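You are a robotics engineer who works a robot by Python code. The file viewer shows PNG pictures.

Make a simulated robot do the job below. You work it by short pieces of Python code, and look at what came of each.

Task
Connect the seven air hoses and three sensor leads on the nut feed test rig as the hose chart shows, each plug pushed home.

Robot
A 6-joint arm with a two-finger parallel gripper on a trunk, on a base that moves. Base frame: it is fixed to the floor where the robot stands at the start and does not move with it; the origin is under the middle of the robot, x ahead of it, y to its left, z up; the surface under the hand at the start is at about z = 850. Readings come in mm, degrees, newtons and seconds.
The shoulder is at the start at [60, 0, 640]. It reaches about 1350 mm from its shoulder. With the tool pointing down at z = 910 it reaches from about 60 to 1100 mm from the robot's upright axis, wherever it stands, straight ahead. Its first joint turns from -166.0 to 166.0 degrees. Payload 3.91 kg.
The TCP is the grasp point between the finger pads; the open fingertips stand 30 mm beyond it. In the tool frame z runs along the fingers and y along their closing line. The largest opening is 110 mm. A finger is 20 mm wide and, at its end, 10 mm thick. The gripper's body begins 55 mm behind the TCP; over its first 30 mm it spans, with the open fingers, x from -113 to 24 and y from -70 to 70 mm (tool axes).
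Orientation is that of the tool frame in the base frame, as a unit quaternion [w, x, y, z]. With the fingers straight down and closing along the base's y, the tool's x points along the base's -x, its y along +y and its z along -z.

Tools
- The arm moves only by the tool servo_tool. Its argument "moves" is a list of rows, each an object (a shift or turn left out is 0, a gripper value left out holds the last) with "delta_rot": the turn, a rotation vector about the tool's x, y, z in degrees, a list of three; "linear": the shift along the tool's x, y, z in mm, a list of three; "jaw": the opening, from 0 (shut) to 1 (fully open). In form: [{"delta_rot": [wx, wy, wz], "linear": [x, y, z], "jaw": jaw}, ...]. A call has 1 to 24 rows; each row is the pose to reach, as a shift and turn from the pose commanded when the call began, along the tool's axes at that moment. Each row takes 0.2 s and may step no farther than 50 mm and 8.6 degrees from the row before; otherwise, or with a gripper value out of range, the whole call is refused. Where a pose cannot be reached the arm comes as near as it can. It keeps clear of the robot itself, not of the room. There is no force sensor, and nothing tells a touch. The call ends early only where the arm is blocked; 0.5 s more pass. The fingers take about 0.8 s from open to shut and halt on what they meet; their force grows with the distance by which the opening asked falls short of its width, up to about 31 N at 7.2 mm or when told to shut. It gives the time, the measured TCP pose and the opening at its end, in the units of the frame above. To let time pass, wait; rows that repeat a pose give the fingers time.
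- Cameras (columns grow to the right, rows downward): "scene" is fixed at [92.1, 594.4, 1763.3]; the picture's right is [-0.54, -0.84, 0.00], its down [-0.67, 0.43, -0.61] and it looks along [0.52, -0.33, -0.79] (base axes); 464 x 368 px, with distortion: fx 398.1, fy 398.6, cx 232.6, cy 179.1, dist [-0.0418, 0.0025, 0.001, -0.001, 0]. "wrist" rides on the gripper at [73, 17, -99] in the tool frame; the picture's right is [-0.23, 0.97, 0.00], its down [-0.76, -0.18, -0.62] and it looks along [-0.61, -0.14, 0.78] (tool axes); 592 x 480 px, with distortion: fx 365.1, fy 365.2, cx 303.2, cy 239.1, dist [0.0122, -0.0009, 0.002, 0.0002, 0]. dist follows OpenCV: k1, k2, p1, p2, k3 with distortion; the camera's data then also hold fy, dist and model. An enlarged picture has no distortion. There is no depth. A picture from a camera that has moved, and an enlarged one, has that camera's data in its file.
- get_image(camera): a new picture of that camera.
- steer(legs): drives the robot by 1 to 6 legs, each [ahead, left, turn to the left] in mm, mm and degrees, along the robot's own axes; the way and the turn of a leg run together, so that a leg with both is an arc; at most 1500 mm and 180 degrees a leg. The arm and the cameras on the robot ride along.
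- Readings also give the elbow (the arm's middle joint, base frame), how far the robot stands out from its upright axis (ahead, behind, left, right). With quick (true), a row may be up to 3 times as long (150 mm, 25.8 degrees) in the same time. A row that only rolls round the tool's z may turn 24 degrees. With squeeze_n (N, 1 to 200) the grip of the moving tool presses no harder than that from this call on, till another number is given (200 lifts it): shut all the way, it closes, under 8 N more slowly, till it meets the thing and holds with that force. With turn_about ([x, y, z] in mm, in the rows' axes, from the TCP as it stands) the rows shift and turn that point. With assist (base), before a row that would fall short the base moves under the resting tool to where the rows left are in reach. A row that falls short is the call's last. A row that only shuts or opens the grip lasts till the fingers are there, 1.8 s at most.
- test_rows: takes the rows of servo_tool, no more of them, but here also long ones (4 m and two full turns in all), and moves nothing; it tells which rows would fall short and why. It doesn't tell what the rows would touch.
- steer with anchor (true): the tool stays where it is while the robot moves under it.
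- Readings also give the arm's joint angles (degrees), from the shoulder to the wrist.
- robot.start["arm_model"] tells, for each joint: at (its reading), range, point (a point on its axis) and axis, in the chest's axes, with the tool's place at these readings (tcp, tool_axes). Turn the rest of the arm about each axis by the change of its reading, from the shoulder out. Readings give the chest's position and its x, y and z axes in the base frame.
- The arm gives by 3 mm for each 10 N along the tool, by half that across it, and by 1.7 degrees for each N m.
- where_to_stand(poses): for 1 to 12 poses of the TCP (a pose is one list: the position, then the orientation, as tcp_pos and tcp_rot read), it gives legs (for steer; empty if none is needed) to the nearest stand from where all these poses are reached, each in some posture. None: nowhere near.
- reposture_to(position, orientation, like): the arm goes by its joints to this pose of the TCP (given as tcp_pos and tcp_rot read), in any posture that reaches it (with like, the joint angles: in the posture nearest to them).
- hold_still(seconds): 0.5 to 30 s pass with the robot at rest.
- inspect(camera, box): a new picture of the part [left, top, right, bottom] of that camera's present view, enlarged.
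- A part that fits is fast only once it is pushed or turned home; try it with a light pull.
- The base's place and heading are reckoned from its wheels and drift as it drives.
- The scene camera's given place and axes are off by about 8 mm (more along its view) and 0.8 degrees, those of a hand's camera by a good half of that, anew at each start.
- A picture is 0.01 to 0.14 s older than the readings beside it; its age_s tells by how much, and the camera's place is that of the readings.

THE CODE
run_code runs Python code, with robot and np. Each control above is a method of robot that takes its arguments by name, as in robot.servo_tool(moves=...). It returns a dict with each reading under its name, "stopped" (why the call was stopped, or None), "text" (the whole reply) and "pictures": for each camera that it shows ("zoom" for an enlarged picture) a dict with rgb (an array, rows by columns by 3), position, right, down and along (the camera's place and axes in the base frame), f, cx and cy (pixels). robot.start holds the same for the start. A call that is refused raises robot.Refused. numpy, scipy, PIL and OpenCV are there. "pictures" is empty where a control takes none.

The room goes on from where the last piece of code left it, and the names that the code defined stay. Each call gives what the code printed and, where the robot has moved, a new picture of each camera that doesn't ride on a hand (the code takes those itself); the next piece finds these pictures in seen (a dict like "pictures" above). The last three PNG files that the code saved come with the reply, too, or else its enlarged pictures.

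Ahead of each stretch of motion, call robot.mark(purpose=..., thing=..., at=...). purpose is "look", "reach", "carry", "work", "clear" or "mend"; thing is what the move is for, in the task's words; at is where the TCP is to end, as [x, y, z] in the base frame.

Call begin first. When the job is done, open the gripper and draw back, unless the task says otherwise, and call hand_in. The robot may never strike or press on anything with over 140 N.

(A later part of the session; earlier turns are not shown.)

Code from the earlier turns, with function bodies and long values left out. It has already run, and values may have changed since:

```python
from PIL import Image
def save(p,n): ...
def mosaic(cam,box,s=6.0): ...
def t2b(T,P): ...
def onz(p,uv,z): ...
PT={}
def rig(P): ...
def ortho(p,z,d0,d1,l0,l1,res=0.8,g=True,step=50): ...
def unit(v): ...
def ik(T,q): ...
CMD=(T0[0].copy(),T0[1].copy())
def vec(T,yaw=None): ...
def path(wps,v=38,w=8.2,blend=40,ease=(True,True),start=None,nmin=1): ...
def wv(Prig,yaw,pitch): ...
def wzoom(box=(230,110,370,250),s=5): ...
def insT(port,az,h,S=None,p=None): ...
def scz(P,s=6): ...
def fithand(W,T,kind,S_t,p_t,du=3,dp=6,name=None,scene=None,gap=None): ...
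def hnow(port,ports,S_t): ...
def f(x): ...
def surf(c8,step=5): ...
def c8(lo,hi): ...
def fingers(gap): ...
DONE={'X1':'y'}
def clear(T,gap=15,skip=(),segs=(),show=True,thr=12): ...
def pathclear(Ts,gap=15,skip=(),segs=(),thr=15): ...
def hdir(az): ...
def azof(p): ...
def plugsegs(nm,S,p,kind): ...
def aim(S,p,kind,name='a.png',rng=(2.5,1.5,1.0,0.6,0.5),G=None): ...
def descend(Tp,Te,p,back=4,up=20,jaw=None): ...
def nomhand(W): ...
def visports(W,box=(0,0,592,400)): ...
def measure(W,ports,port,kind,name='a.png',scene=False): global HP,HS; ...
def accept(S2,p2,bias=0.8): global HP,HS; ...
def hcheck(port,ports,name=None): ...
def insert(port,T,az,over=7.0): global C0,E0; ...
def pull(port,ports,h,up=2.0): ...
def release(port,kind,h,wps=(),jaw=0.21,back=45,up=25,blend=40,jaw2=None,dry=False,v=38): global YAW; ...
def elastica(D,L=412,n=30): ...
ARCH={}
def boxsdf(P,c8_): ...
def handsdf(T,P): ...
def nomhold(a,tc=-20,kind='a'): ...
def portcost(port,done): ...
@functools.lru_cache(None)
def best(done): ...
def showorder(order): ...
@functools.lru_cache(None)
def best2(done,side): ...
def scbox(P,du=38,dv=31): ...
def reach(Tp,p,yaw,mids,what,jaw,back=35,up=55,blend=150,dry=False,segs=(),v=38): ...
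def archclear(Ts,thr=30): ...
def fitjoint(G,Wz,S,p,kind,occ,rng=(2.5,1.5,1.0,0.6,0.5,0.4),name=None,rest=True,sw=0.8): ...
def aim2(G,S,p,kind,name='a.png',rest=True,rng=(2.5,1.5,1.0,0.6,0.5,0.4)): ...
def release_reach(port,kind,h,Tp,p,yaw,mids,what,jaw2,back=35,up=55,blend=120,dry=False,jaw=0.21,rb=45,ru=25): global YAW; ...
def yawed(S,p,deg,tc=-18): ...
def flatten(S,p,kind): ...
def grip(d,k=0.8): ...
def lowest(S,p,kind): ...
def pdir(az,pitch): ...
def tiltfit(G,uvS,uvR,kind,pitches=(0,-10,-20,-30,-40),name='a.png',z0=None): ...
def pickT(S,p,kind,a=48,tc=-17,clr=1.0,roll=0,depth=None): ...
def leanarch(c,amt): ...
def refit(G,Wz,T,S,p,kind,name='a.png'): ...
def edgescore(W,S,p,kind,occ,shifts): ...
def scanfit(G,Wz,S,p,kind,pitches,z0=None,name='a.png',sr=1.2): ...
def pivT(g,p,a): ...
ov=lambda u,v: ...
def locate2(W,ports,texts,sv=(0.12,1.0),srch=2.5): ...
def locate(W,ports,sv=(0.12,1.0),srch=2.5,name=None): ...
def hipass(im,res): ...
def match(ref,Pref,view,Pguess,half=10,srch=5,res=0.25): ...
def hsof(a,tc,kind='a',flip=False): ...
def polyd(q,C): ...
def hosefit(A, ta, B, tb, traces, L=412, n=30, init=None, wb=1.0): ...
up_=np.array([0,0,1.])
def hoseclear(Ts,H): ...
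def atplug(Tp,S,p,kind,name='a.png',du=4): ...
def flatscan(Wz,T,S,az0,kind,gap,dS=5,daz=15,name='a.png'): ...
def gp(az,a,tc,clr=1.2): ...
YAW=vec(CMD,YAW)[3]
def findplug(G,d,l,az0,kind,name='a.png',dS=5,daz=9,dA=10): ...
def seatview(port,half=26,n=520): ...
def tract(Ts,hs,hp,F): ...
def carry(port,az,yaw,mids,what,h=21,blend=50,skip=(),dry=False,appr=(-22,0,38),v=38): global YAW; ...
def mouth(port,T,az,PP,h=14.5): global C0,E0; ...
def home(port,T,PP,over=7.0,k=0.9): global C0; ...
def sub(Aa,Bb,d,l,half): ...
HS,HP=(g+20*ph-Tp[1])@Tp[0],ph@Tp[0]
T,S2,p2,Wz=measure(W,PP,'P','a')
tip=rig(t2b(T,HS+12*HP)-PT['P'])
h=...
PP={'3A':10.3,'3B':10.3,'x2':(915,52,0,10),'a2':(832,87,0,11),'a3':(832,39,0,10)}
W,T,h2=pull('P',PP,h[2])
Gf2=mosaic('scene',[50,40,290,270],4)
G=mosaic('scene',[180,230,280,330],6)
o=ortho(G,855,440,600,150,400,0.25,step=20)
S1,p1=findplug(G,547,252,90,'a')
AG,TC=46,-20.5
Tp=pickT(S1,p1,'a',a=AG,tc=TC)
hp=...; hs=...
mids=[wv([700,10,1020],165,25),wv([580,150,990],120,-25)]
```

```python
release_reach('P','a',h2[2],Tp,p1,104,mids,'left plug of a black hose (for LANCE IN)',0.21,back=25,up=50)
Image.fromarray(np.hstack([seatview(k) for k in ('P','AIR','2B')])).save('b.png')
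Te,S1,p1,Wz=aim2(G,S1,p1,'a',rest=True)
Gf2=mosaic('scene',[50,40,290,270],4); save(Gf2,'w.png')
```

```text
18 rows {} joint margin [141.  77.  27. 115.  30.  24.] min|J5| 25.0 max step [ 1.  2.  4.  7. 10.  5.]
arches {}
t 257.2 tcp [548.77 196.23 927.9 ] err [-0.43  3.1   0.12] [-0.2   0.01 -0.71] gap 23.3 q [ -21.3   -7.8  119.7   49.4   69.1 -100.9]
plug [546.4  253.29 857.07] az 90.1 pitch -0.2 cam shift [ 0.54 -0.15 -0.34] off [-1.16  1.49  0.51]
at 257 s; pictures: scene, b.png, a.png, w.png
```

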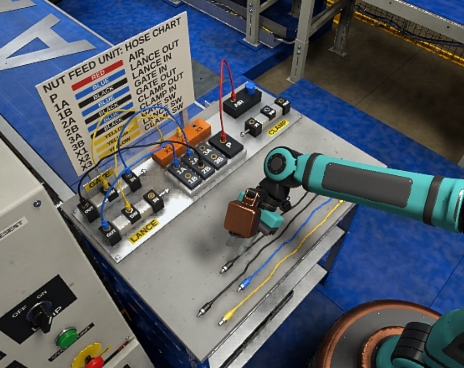

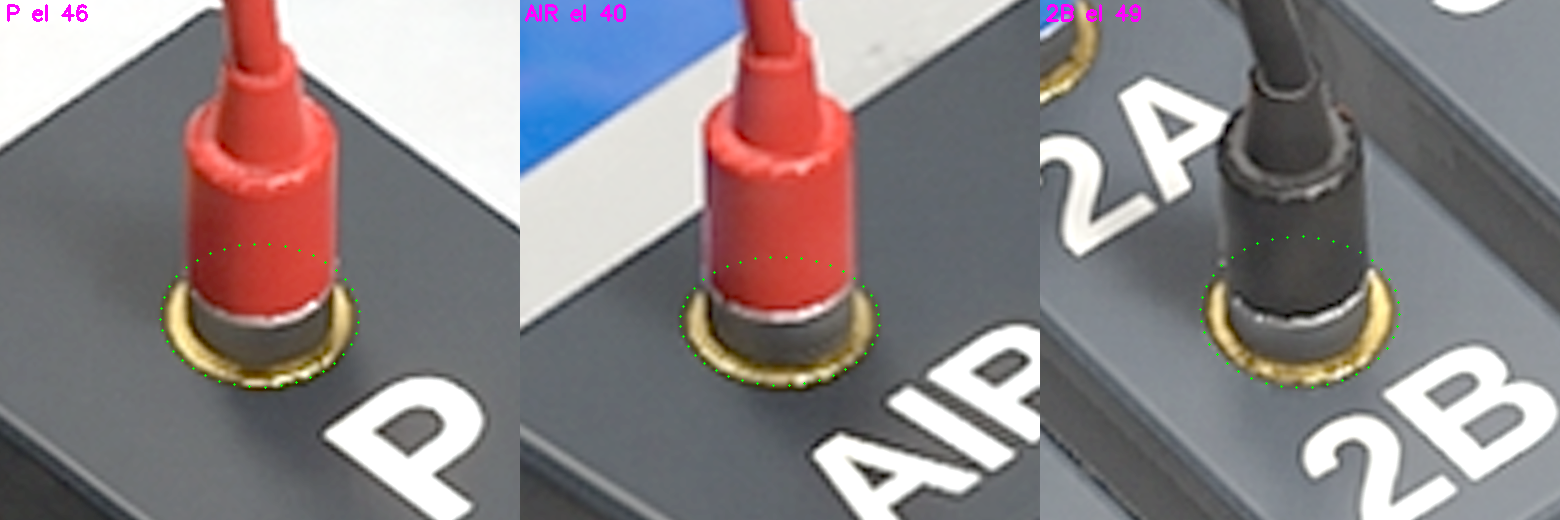

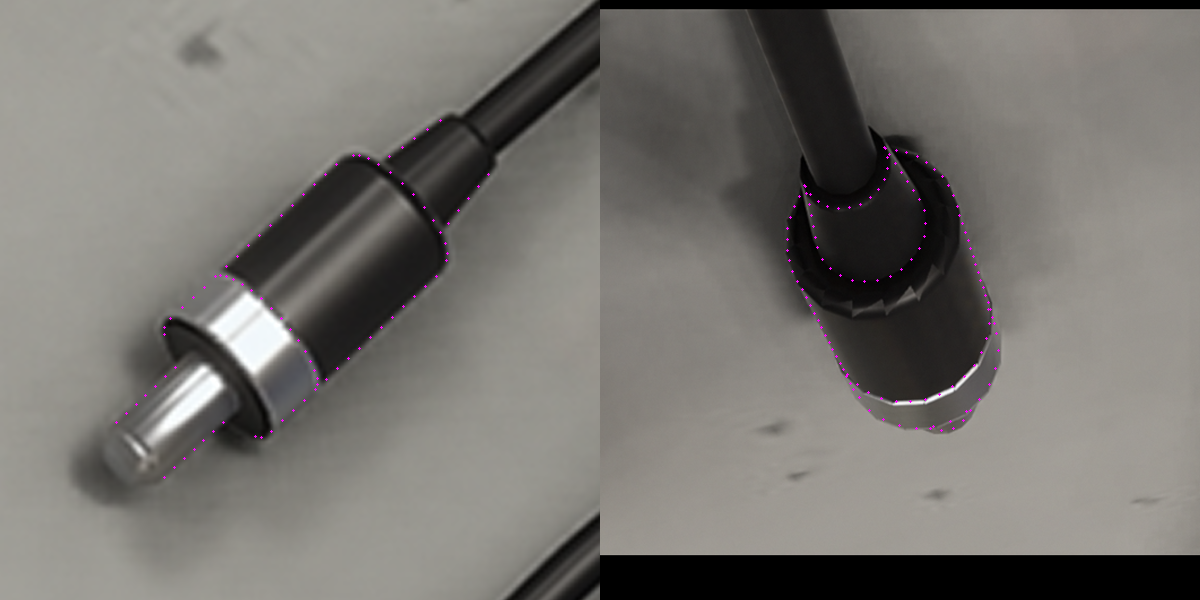

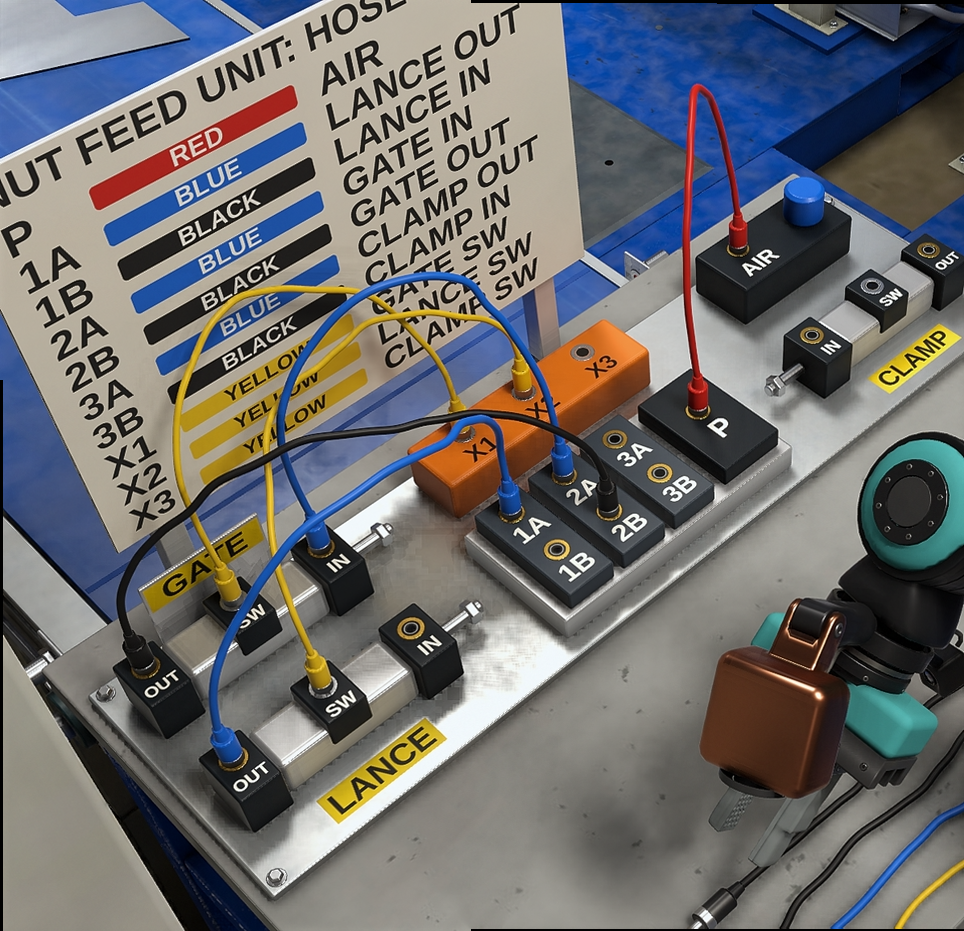

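```python
p1=unit([p1[0],p1[1],0]); S1[2]=857.05; Tp=pickT(S1,p1,'a',a=AG,tc=TC); HS,HP=(S1-Tp[1])@Tp[0],p1@Tp[0]
descend(Tp,Te,p1); d=atplug(Tp,S1,p1,'a',name='b.png')
if np.linalg.norm(d)<2:
    grip(d); Wz=wzoom(); T=nomhand(Wz); S2,p2=fithand(Wz,T,'a',HS,HP,name='a.png',dp=3); accept(S2,p2,0.5)
    c=vec(CMD,YAW); mids=[c+[0,0,65,0,0,10],wv([640,235,985],135,0),wv([745,255,985],176,35)]
    Ts=carry('LIN',8,186,mids,'black hose plug',dry=True,blend=60,appr=(-20,0,32)); print(tract(Ts,HS,HP,[547,-240]))
```

```text
t 258.5 tcp [546.07 218.73 877.7 ] err [-1.41  2.06 -0.58] [ 0.23 -0.17 -0.76] gap 23.3 q [ -23.7   -5.8  123.5   52.3   64.3 -104.9]
score 2.63 plug is off by (side, up) -0.77 0.27 dir [0.54 0.04 0.52]
t 259.1 tcp [548.28 218.5  877.7 ] err [ 0.18  1.83 -0.79] [ 0.27 -0.12 -0.46] gap 13.2 q [ -23.6   -5.7  123.4   52.4   64.4 -104.9]
grid a 46.8 u -0.90 y 0.3 score 2.37 (alt a 43.8: 2.15) -> a 47.0 S [-9.19  0.27 39.79] side -0.3
20 rows {} joint margin [122.  77.  26. 116.  34.  42.] min|J5| 41.0 max step [2. 2. 5. 8. 7. 7.]
arches {'1A': (23, 19)}
[[548. 217. 896. 104.   0. -43.]
 [563. 220. 949. 109.   0. -31.]
 [592. 226. 964. 119.   0. -19.]
 [622. 231. 977. 129.   0.  -7.]
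 [653. 237. 984. 140.   0.   4.]
 [683. 243. 985. 152.   0.  14.]
 [713. 249. 985. 163.   0.  24.]
 [746. 254. 985. 175.   0.  34.]
 [795. 255. 977. 186.   0.  41.]]
{('fing', 'lance'): 5.2}
arches {'1A': (11, 0)}
(array([607., -63.]), -55)
at 259 s; pictures: scene, b.png, a.png
```

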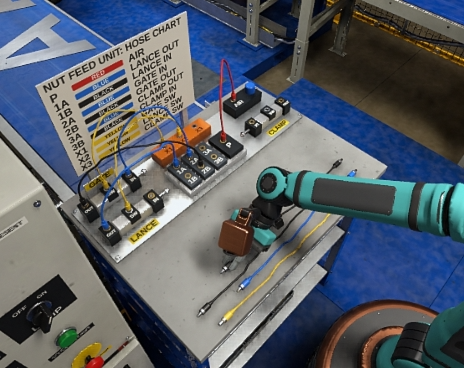

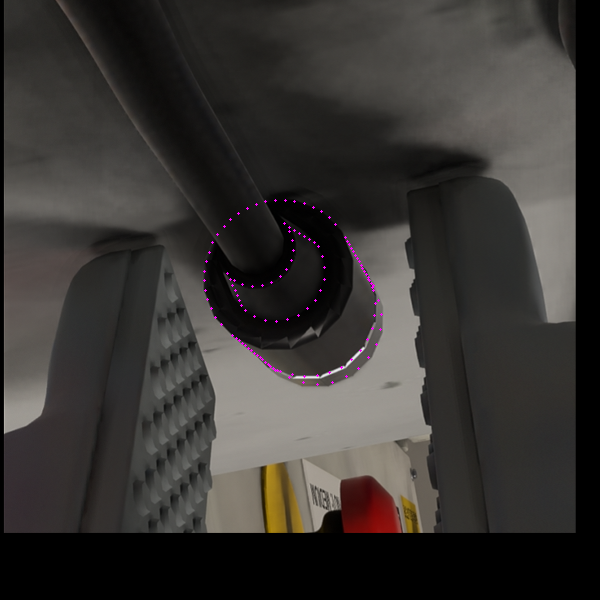

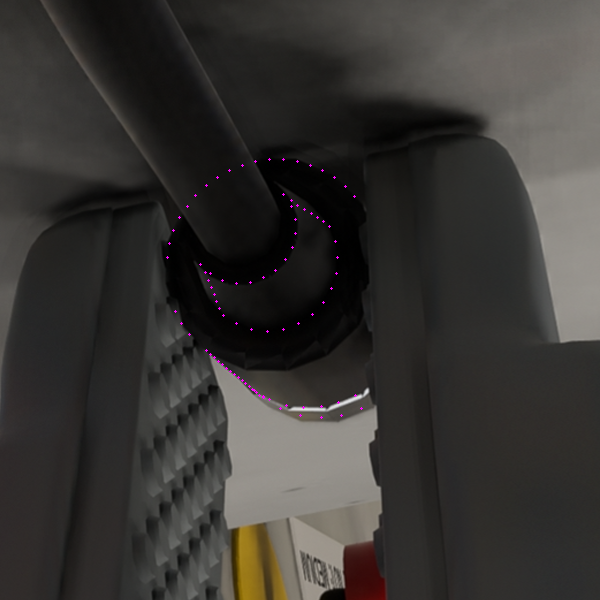

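```python
W,PP=carry('LIN',8,186,mids,'black hose plug',blend=60,appr=(-20,0,32))
Gf2=mosaic('scene',[90,90,340,290],4); save(Gf2,'w.png')
```

```text
20 rows {} joint margin [122.  77.  26. 116.  34.  42.] min|J5| 41.0 max step [2. 2. 5. 8. 7. 7.]
arches {'1A': (23, 19)}
t 264.1 tcp [803.94 254.59 953.5 ] err [-1.69  0.61  0.15] [-0.06 -0.13 -0.69] gap 13.2 q [ -39.3    8.4   98.1  -35.    41.6 -125.7]
{'1B': 10.3}
at 264 s; pictures: scene, b.png, w.png
```

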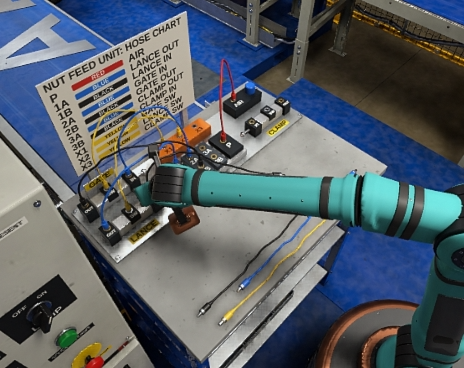

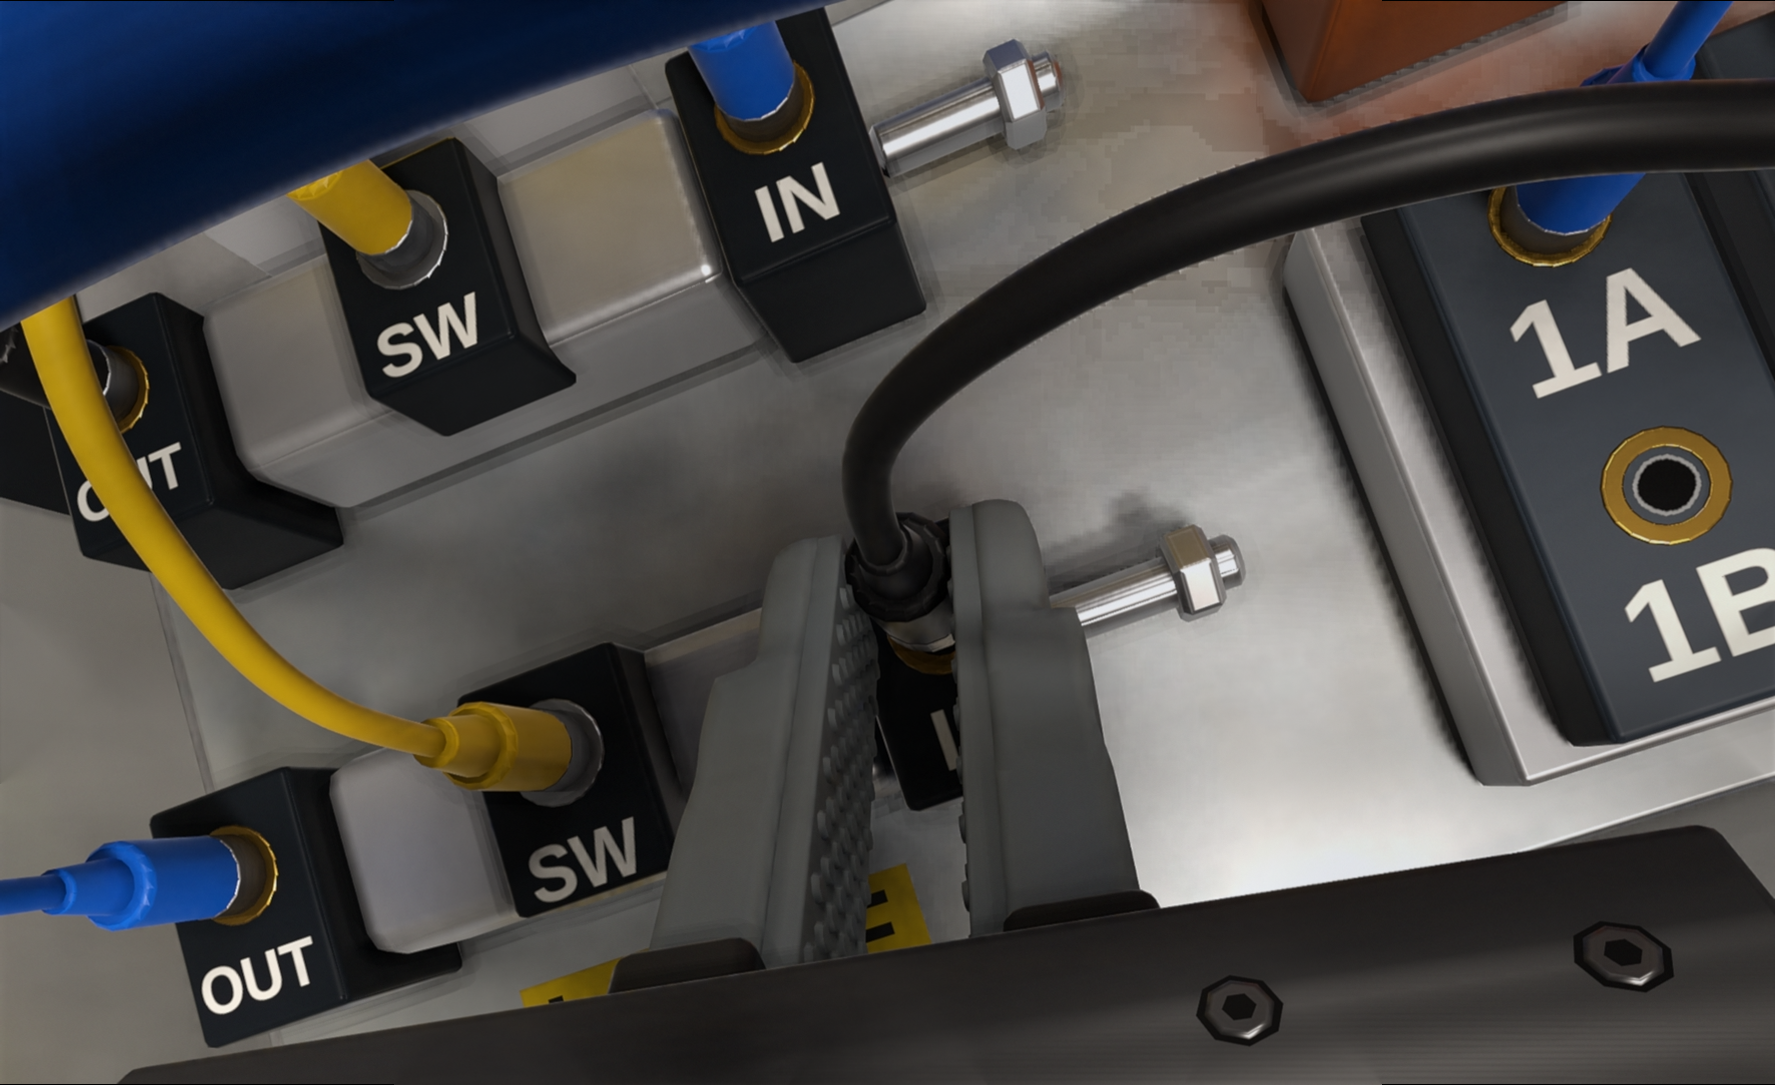

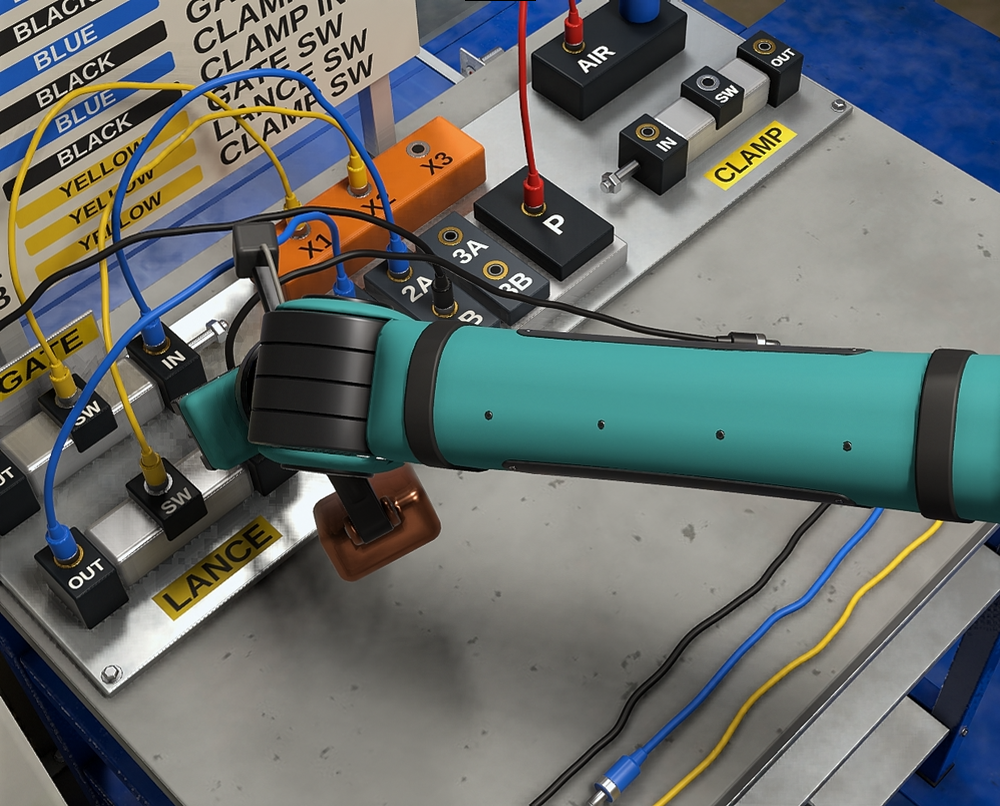

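```python
PP={'1B':10.3,'a1':(832,137,0,11),'gi':(903,250,0,7),'gs':(904,320,6,7),'ls':(804,320,6,7),'lo':(803,392,0,8)}
T,S2,p2,Wz=measure(W,PP,'LIN','a')
```

```text
dv [ 0.08  0.04  0.   -0.07  0.21 -1.52] {'1B': (6.26, 0.02), 'a1': (1.0, 0.17), 'gi': (1.0, 0.15), 'gs': (0.99, 0.07), 'ls': (0.95, 0.12), 'lo': (0.99, 0.11)}
off [-3.29 -0.52  0.64] [-0.12 -0.14 -0.66] nominal a 47.5 [-9.19  0.27 39.79]
grid a 45.3 u 0.10 y 0.0 score 2.15 (alt a 48.3: 1.73) -> a 45.0 S [-9.77  0.16 39.51] side 0.1
tip rel port: nominal [-0.41 -0.85  8.69] fit [-1.52 -0.59  8.52] tilt [-2.33  0.18]
at 264 s; pictures: a.png
```

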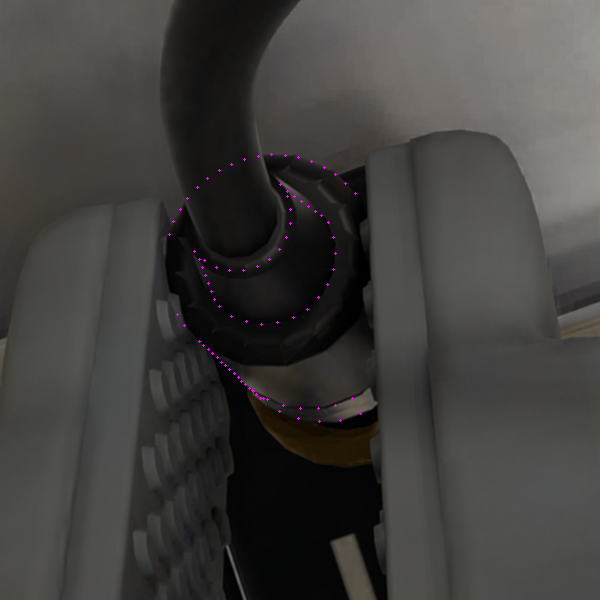

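```python
accept(S2,p2,bias=0.6); PP={'1B':10.3,'a1':(832,137,0,11),'gi':(903,250,0,7),'ls':(804,320,6,7),'lo':(803,392,0,8)}
W,T,h=mouth('LIN',T,8,PP)
tip=rig(t2b(T,HS+12*HP)-PT['LIN'])
if np.hypot(*tip[:2])<1.8 and 0<tip[2]<5 and np.abs(W['dv'][3:]).max()<2.5: W,T,h=home('LIN',T,PP)
```

```text
{('fing', 'lance'): 5.1}
t 265.2 tcp [804.76 255.01 947.8 ] err [-0.83  0.3   1.06] [-0.18 -0.23 -0.54] gap 13.2 q [ -39.5    8.3   99.4  -38.2   39.6 -122.9]
dv [ 0.07 -0.   -0.05  0.13 -0.71  0.5 ] {'1B': (6.28, 0.03), 'a1': (1.0, 0.14), 'gi': (1.0, 0.17), 'ls': (0.94, 0.16), 'lo': (0.99, 0.17)}
  h [ 0.52  0.3  15.14] defl [-2.86 -0.22  1.22] [-0.22 -0.28 -0.47]
tip [0.55 0.28 3.14]
t 266.7 tcp [803.84 255.03 934.3 ] err [-3.22  0.92  9.59] [-0.16 -1.02 -0.56] gap 13.3 q [ -39.6    8.6  100.8  -40.2   37.9 -120.6]
dv [ 0.03  0.01  0.02  1.65 -0.79  0.41] {'1B': (25.88, 0.02), 'a1': (0.99, 0.19), 'gi': (1.0, 0.17), 'ls': (0.95, 0.08), 'lo': (0.99, 0.16)}
  h [-0.13 -0.12  1.34] defl [-5.36 -0.07  9.24] [-0.34 -1.   -0.39]
at 267 s; pictures: scene, w.png
```

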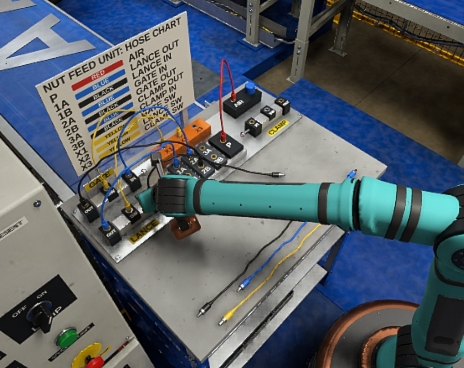

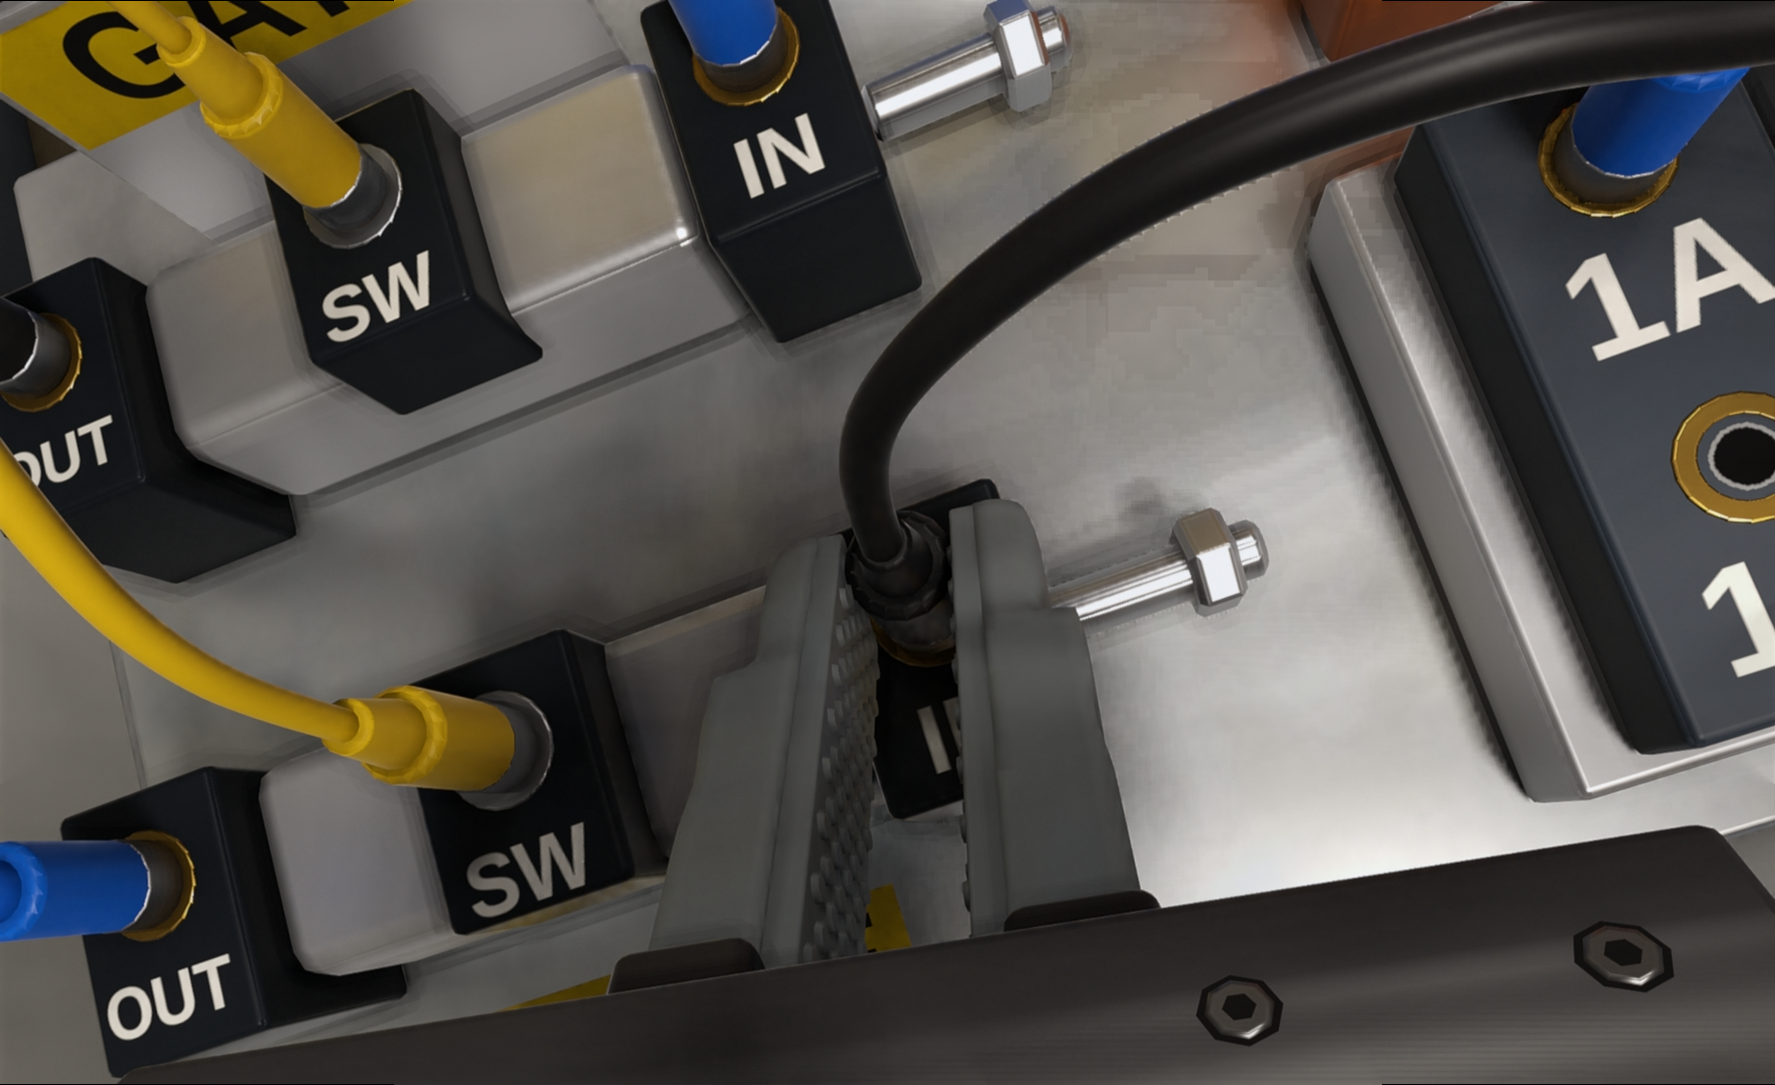

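```python
W,T,h2=pull('LIN',PP,h[2])
G=mosaic('scene',[140,130,300,200],6); save(G,'b.png')
Pg=rig(onz(G,np.array([835.,270.]),857)); print(Pg)
o=ortho(G,857,570,680,-110,20,0.2,step=20); (o if hasattr(o,'save') else Image.fromarray(o)).save('w.png')
```

```text
t 267.4 tcp [804.32 254.91 934.7 ] err [-0.33  0.46 -0.36] [-0.06 -0.3  -0.45] gap 13.3 q [ -39.5    8.5  100.6  -39.1   38.3 -121.7]
dv [ 0.05  0.03  0.04 -0.05 -0.16 -0.27] {'1B': (24.42, 0.02), 'a1': (0.99, 0.17), 'gi': (1.0, 0.08), 'ls': (0.95, 0.13), 'lo': (0.99, 0.12)}
  h [-0.07 -0.16  1.37] defl [-2.52 -0.54 -0.85] [-0.23 -0.38 -0.3 ]
[645.05 -71.37 857.  ]
at 267 s; pictures: scene, b.png, w.png
```

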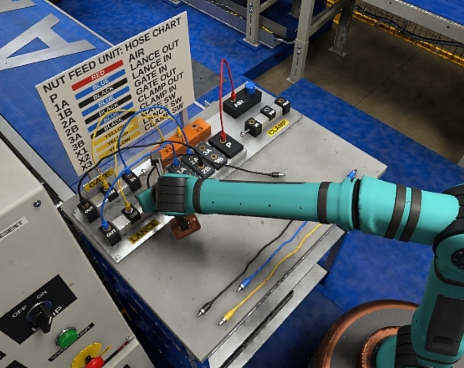

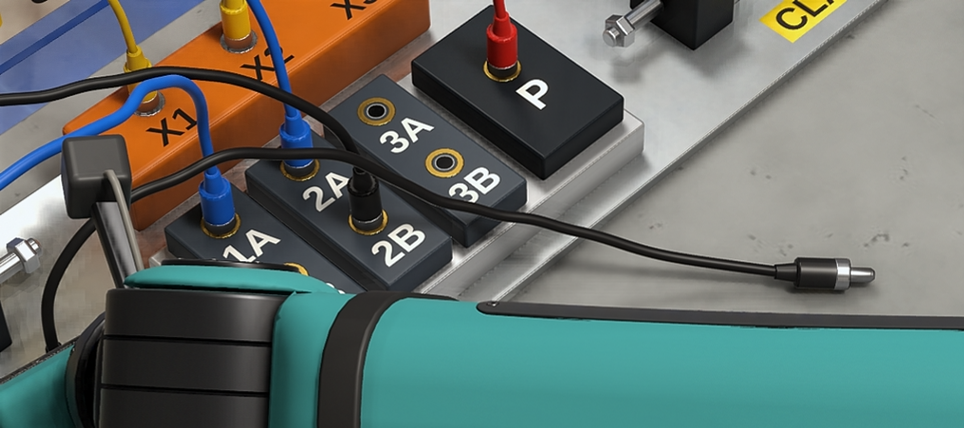

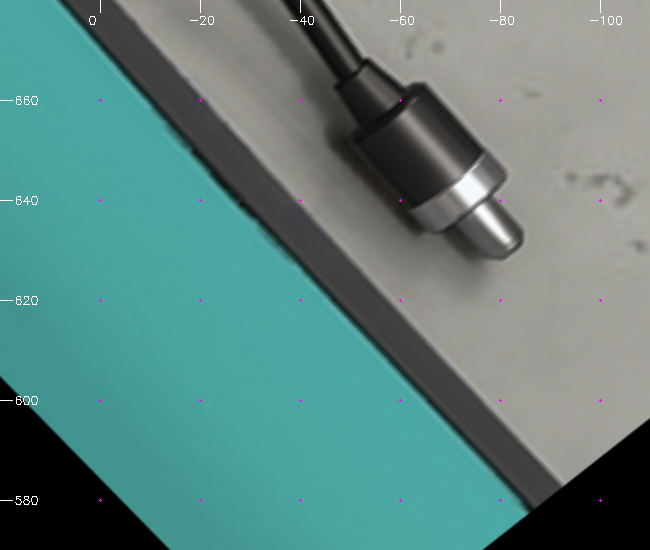

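```python
S1,p1=findplug(G,639,-73,-42,'a')
H=hosefit(PT['LIN']+[0,0,36],up_,S1-36*p1,-p1,[(G,[(50,320),(60,255),(90,220),(160,185),(230,157),(300,152),(360,163),(440,200),(530,220),(610,242),(690,262)])]); print(rig(H).round()[::3].tolist())
g=S1-20*p1
for a in (36,38):
  for dz in (-8,-4,0,4):
    ph=hdir(azof(p1)+dz); Tt=pickT(g+20*ph,ph,'a',a=a,tc=-21); print(a,dz,handsdf(Tt,H[:-4]).min().round(),end=' '); clear(Tt,23,thr=25)
ph=hdir(azof(p1)); Tp=pickT(g+20*ph,ph,'a',a=36,tc=-21)
mids=[wv([680,265,1040],150,18),wv([610,110,1055],15,0),wv([635,-30,1010],-95,-22)]
release_reach('LIN','a',h2[2],Tp,ph,-120,mids,'',0.21,back=0,up=55,dry=True)
pre=vec(Tp,-120); pre[2]+=55; Ts,V=path(mids+[pre],start=wv([770,255,1000],186,42),blend=120); hoseclear(Ts[1:],H)
```

```text
plug (score 1.81) [638.74 -74.15 857.05] az -41.7
cost 60.1
[[823.0, 251.0, 934.0], [831.0, 234.0, 969.0], [829.0, 196.0, 984.0], [819.0, 156.0, 982.0], [804.0, 120.0, 970.0], [783.0, 91.0, 949.0], [761.0, 65.0, 925.0], [740.0, 36.0, 904.0], [718.0, 8.0, 884.0], [693.0, -21.0, 866.0], [666.0, -50.0, 857.0]]
36 -8 8.0 {('fing', 'table'): 0.6, ('cam', 'valves'): 14.1, ('cam', 'Pblk'): 23.4}
36 -4 17.0 {('fing', 'table'): 0.6, ('cam', 'valves'): 11.8, ('cam', 'Pblk'): 17.8}
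36 0 25.0 {('fing', 'table'): 0.6, ('cam', 'valves'): 9.6, ('cam', 'Pblk'): 14.7}
36 4 33.0 {('fing', 'table'): 0.6, ('cam', 'valves'): 9.1, ('cam', 'Pblk'): 11.6}
38 -8 6.0 {('fing', 'table'): 0.6, ('cam', 'valves'): 8.6, ('cam', 'Pblk'): 21.4}
38 -4 15.0 {('fing', 'table'): 0.6, ('cam', 'valves'): 6.5, ('cam', 'Pblk'): 14.6, ('cam', 'mbase'): 24.6}
38 0 24.0 {('fing', 'table'): 0.6, ('cam', 'valves'): 4.6, ('cam', 'Pblk'): 10.8, ('cam', 'mbase'): 23.7}
38 4 32.0 {('fing', 'table'): 0.6, ('cam', 'valves'): 4.5, ('cam', 'Pblk'): 7.8, ('cam', 'mbase'): 23.7}
43 rows {} joint margin [121.  79.  47. 127.  13.  29.] min|J5| 40.0 max step [1. 3. 2. 3. 9. 8.]
arches {}
[[ 796.  256.  950.  186.   -0.   44.]
 [ 740.  261. 1008.  173.   -0.   35.]
 [ 695.  259. 1032.  152.   -0.   22.]
 [ 669.  241. 1042.  129.   -0.   15.]
 [ 657.  213. 1045.  105.    0.   12.]
 [ 644.  186. 1048.   81.    0.    9.]
 [ 632.  158. 1050.   57.    0.    6.]
 [ 620.  131. 1053.   33.    0.    2.]
 [ 614.  102. 1051.    9.    0.   -1.]
 [ 617.   72. 1043.  -15.    0.   -6.]
 [ 622.   42. 1033.  -38.    0.  -11.]
 [ 628.   12. 1023.  -62.    0.  -15.]
 [ 634.  -18. 1010.  -86.    0.  -21.]
 [ 649.  -41.  975. -109.    0.  -29.]
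 [ 664.  -54.  935. -124.    0.  -36.]]
own hose 50 row 39
at 267 s; pictures: a.png
```

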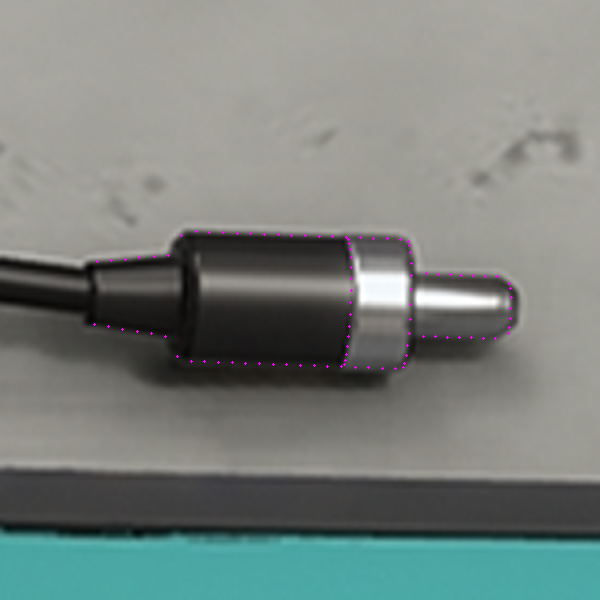

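```python
release_reach('LIN','a',h2[2],Tp,ph,-120,mids,'free plug of the black hose from LANCE IN (for 1B)',0.21,back=0,up=55)
Wf=mosaic('wrist',[0,0,592,480],2)
Image.fromarray(np.hstack([seatview(k) for k in ('LIN','LOUT','GIN')])).save('b.png')
G2=mosaic('scene',[100,90,320,250],4); save(G2,'c.png')
Te,S1,p1,Wz=aim2(scz(S1),S1,p1,'a',rest=True); save(G2,'w.png')
```

```text
43 rows {} joint margin [121.  79.  47. 127.  13.  29.] min|J5| 40.0 max step [1. 3. 2. 3. 9. 8.]
arches {}
t 277.9 tcp [660.51 -52.93 934.3 ] err [-3.83  0.9  -0.6 ] [-0.02 -0.37 -0.39] gap 23.5 q [-17.2  10.3  96.2 -21.7 102.1 143.2]
plug [639.49 -73.89 857.05] az -45.5 pitch -4.4 cam shift [-0.08  0.04 -0.24] off [-3.5  -0.17  0.68]
at 278 s; pictures: scene, c.png, a.png, w.png
```

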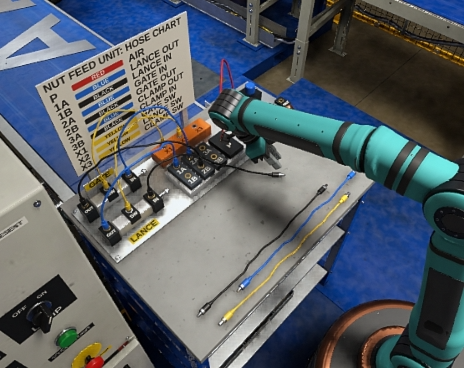

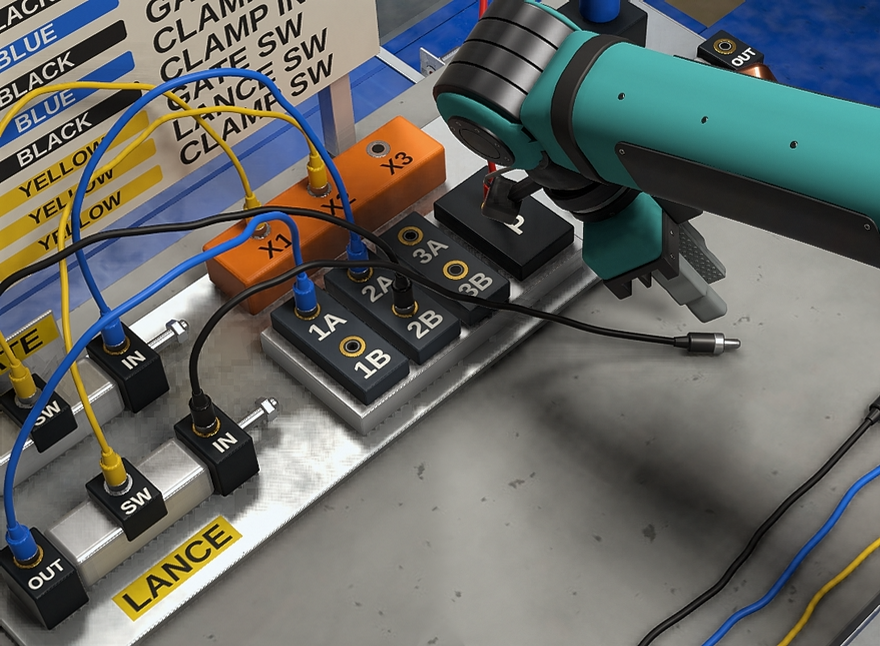

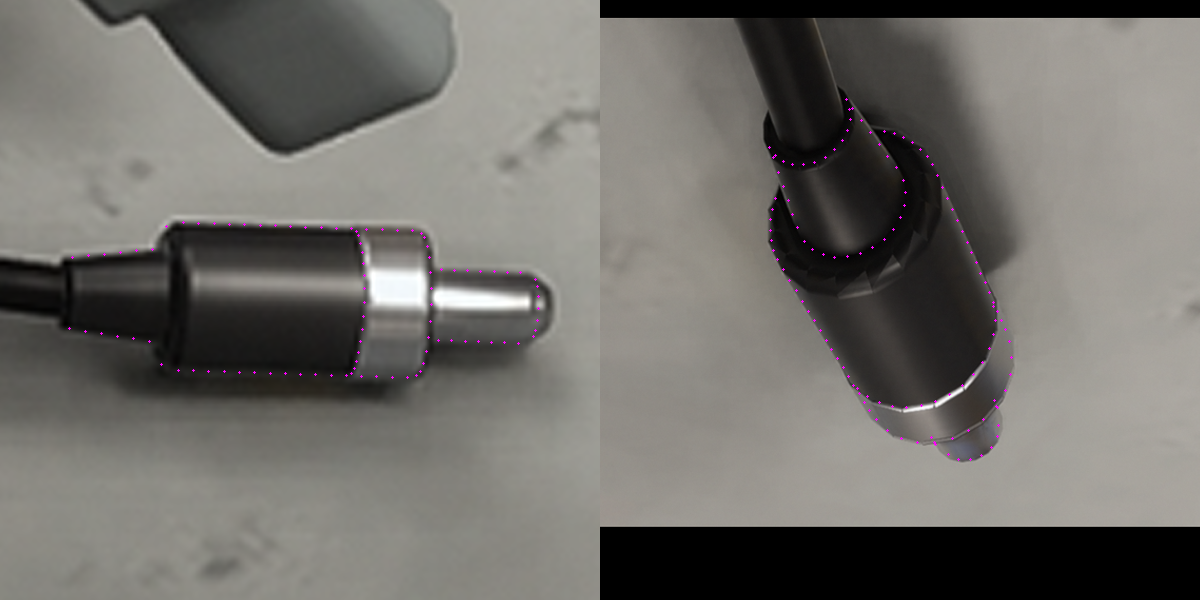

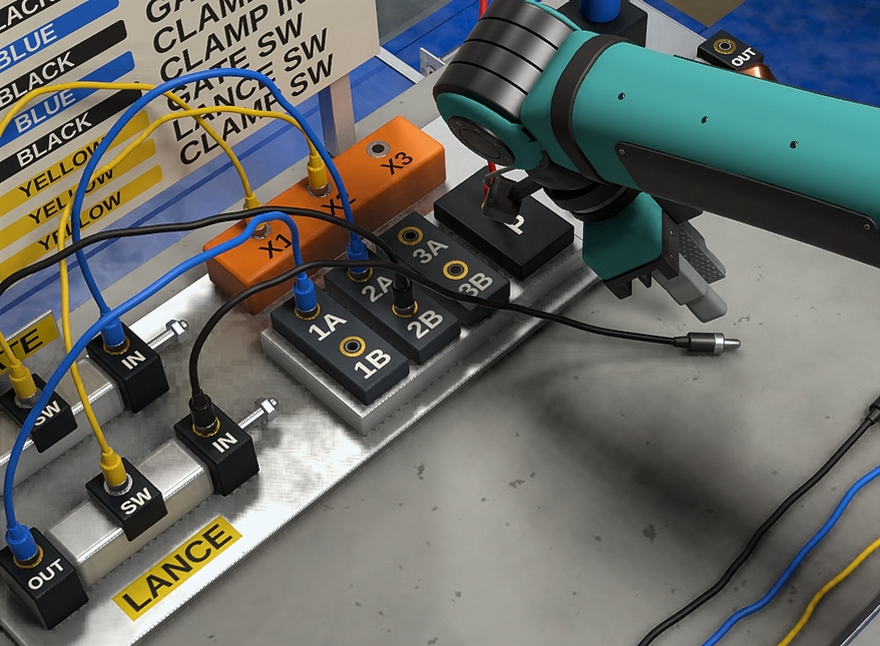

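```python
save(Wf,'w.png'); Wf['dv']=Wz['dv']
Image.fromarray(np.hstack([seatview(k) for k in ('LIN','LOUT','GIN')])).save('b.png')
```

```text
at 278 s; pictures: w.png, b.png
```

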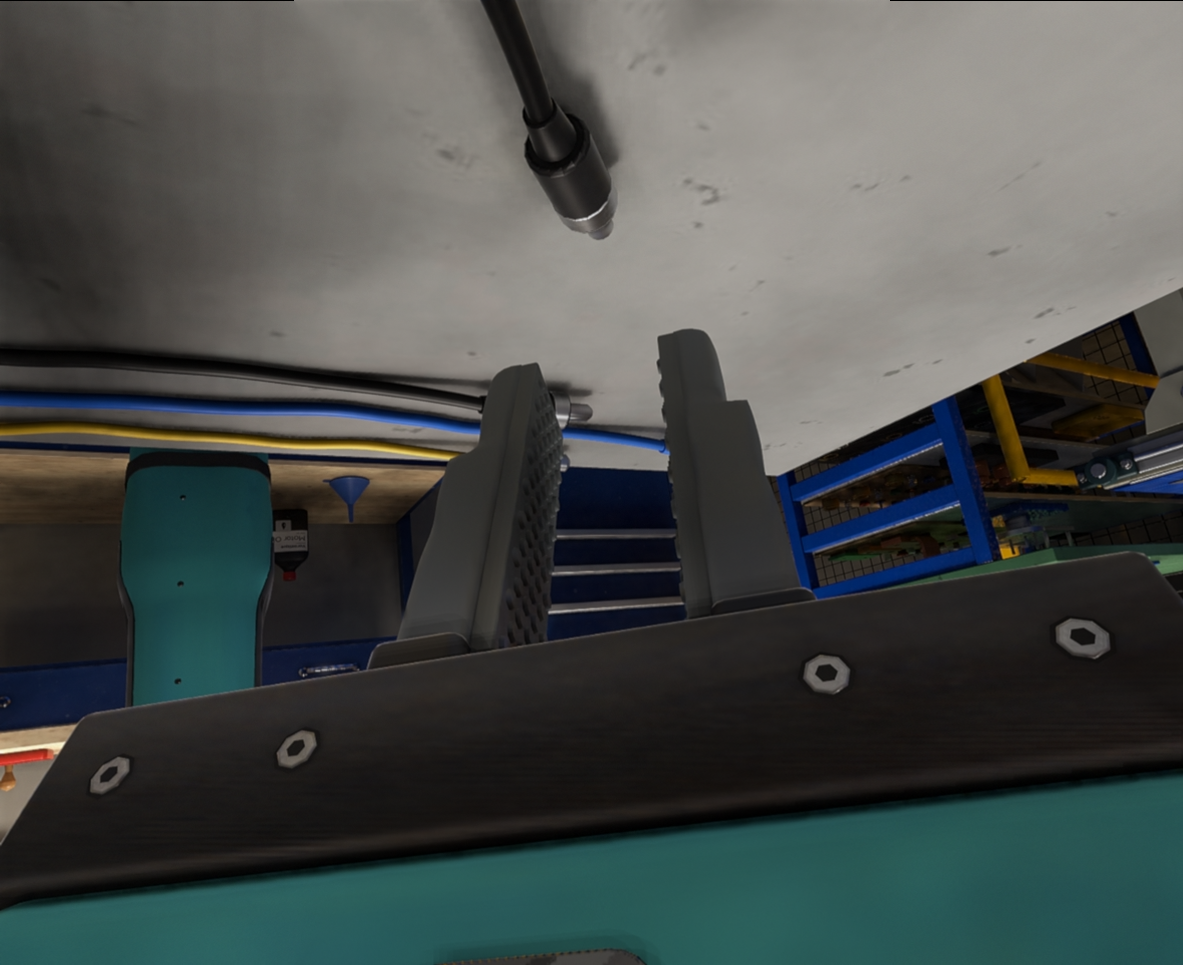

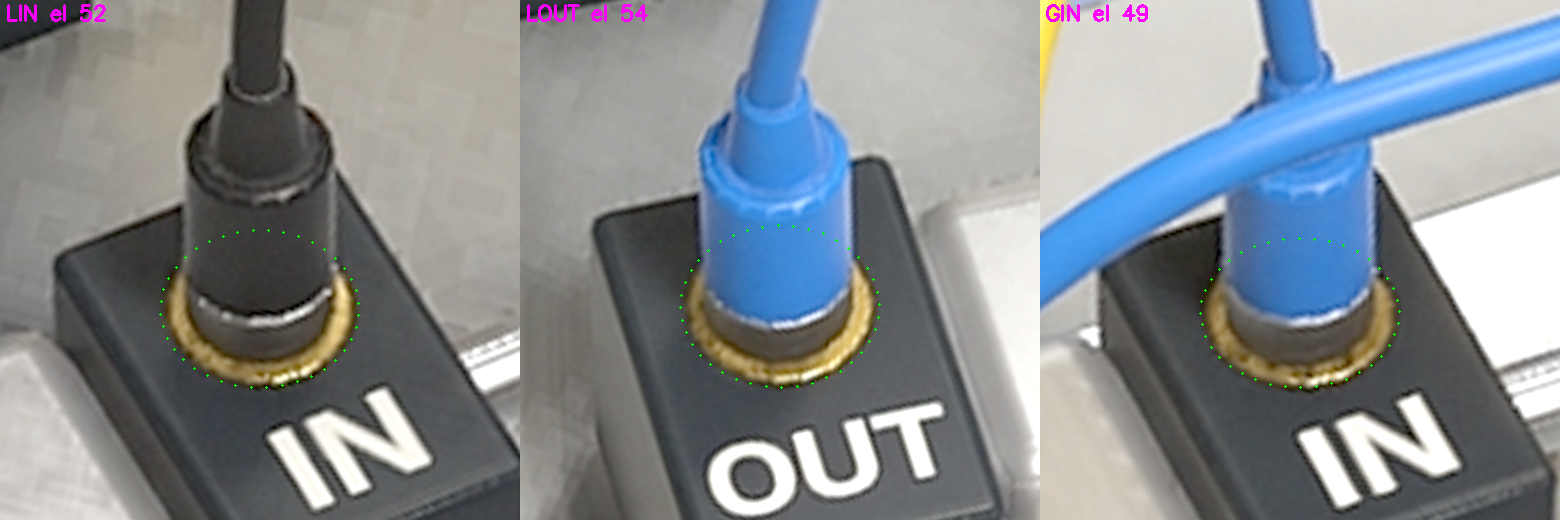

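```python
H=hosefit(PT['LIN']+[0,0,36],up_,S1-36*p1,-p1,[(G2,[(194,365),(205,330),(240,297),(290,270),(335,262),(390,265),(450,292),(510,307),(580,326),(640,337)]),(Wf,[(528,75),(500,3)])],init=H); print(rig(H).round()[::3].tolist())
g=S1-20*p1
for dz in (0,3,6):
    ph=pdir(azof(p1)+dz,-4.4); Tt=pickT(g+20*ph,ph,'a',a=40.5,tc=-21,depth=6.8); print(dz,handsdf(Tt,H[:-4]).min().round(),end=' '); clear(Tt,23,thr=25); archclear([Tt],40)
ph=pdir(azof(p1)+3,-4.4); Tp=pickT(g+20*ph,ph,'a',a=40.5,tc=-21,depth=6.8); HS,HP=(g+20*ph-Tp[1])@Tp[0],ph@Tp[0]
descend(Tp,Te,ph,back=0); d=atplug(Tp,S1,p1,'a')
```

```text
cost 53.8
[[823.0, 251.0, 934.0], [830.0, 234.0, 969.0], [828.0, 196.0, 985.0], [819.0, 156.0, 984.0], [804.0, 120.0, 972.0], [784.0, 91.0, 950.0], [763.0, 65.0, 925.0], [742.0, 37.0, 904.0], [719.0, 8.0, 884.0], [694.0, -21.0, 868.0], [665.0, -48.0, 860.0]]
0 16.0 {('fing', 'table'): 1.8, ('cam', 'valves'): 12.3, ('cam', 'Pblk'): 19.1}
arches {}
3 22.0 {('fing', 'table'): 1.8, ('cam', 'valves'): 10.8, ('cam', 'Pblk'): 16.6}
arches {}
6 29.0 {('fing', 'table'): 1.8, ('cam', 'valves'): 9.4, ('cam', 'Pblk'): 14.4}
arches {}
t 279.2 tcp [660.8  -51.35 881.3 ] err [-4.35  0.63 -0.03] [-0.14 -0.43 -0.79] gap 23.5 q [-17.5  11.5 100.3 -21.8  97.  144.5]
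score 2.71 plug is off by (side, up) 0.04 -1.11 dir [-0.11  1.05 -0.22]
at 279 s; pictures: scene, a.png
```

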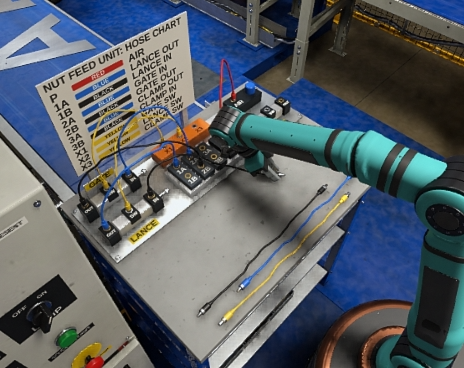

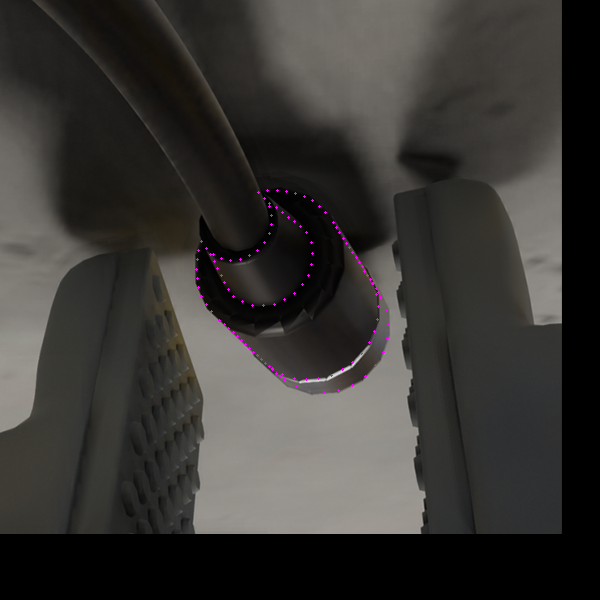

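```python
grip(d)
Wz=wzoom(); T=nomhand(Wz); S2,p2=fithand(Wz,T,'a',HS,HP,name='a.png',dp=4.5); accept(S2,p2,0.5)
c=vec(CMD,YAW)
mids=[c+[0,0,60,0,0,10],wv([650,0,985],-128,14),wv([705,90,990],-136,42)]
Ts=carry('1B',-28,-138,mids,'black hose plug',dry=True,blend=60,appr=(-20,0,34))
```

```text
t 280.2 tcp [661.84 -52.13 881.7 ] err [-3.41 -0.19  1.26] [ 0.02 -0.02 -0.75] gap 13.5 q [-17.4  11.8 100.1 -21.6  97.3 144.2]
grid a 38.2 u -0.15 y -0.3 score 2.42 (alt a 41.2: 2.11) -> a 38.6 S [-10.88  -0.15  37.79] side 0.2
16 rows {} joint margin [144.  79.  38. 123.  18.  29.] min|J5| 26.0 max step [2. 3. 2. 5. 8. 4.]
arches {'2B': (15, 12)}
[[ 665.  -52.  899. -123.   -0.  -33.]
 [ 662.  -41.  949. -124.   -0.  -18.]
 [ 656.  -21.  967. -126.   -0.   -2.]
 [ 656.    4.  982. -128.   -0.   13.]
 [ 679.   47.  988. -132.    0.   29.]
 [ 722.   95.  988. -136.    0.   43.]
 [ 778.  121.  974. -138.    0.   49.]]
{('fing', 'valves'): 4.1}
arches {'2B': (18, 0)}
at 280 s; pictures: scene, a.png
```

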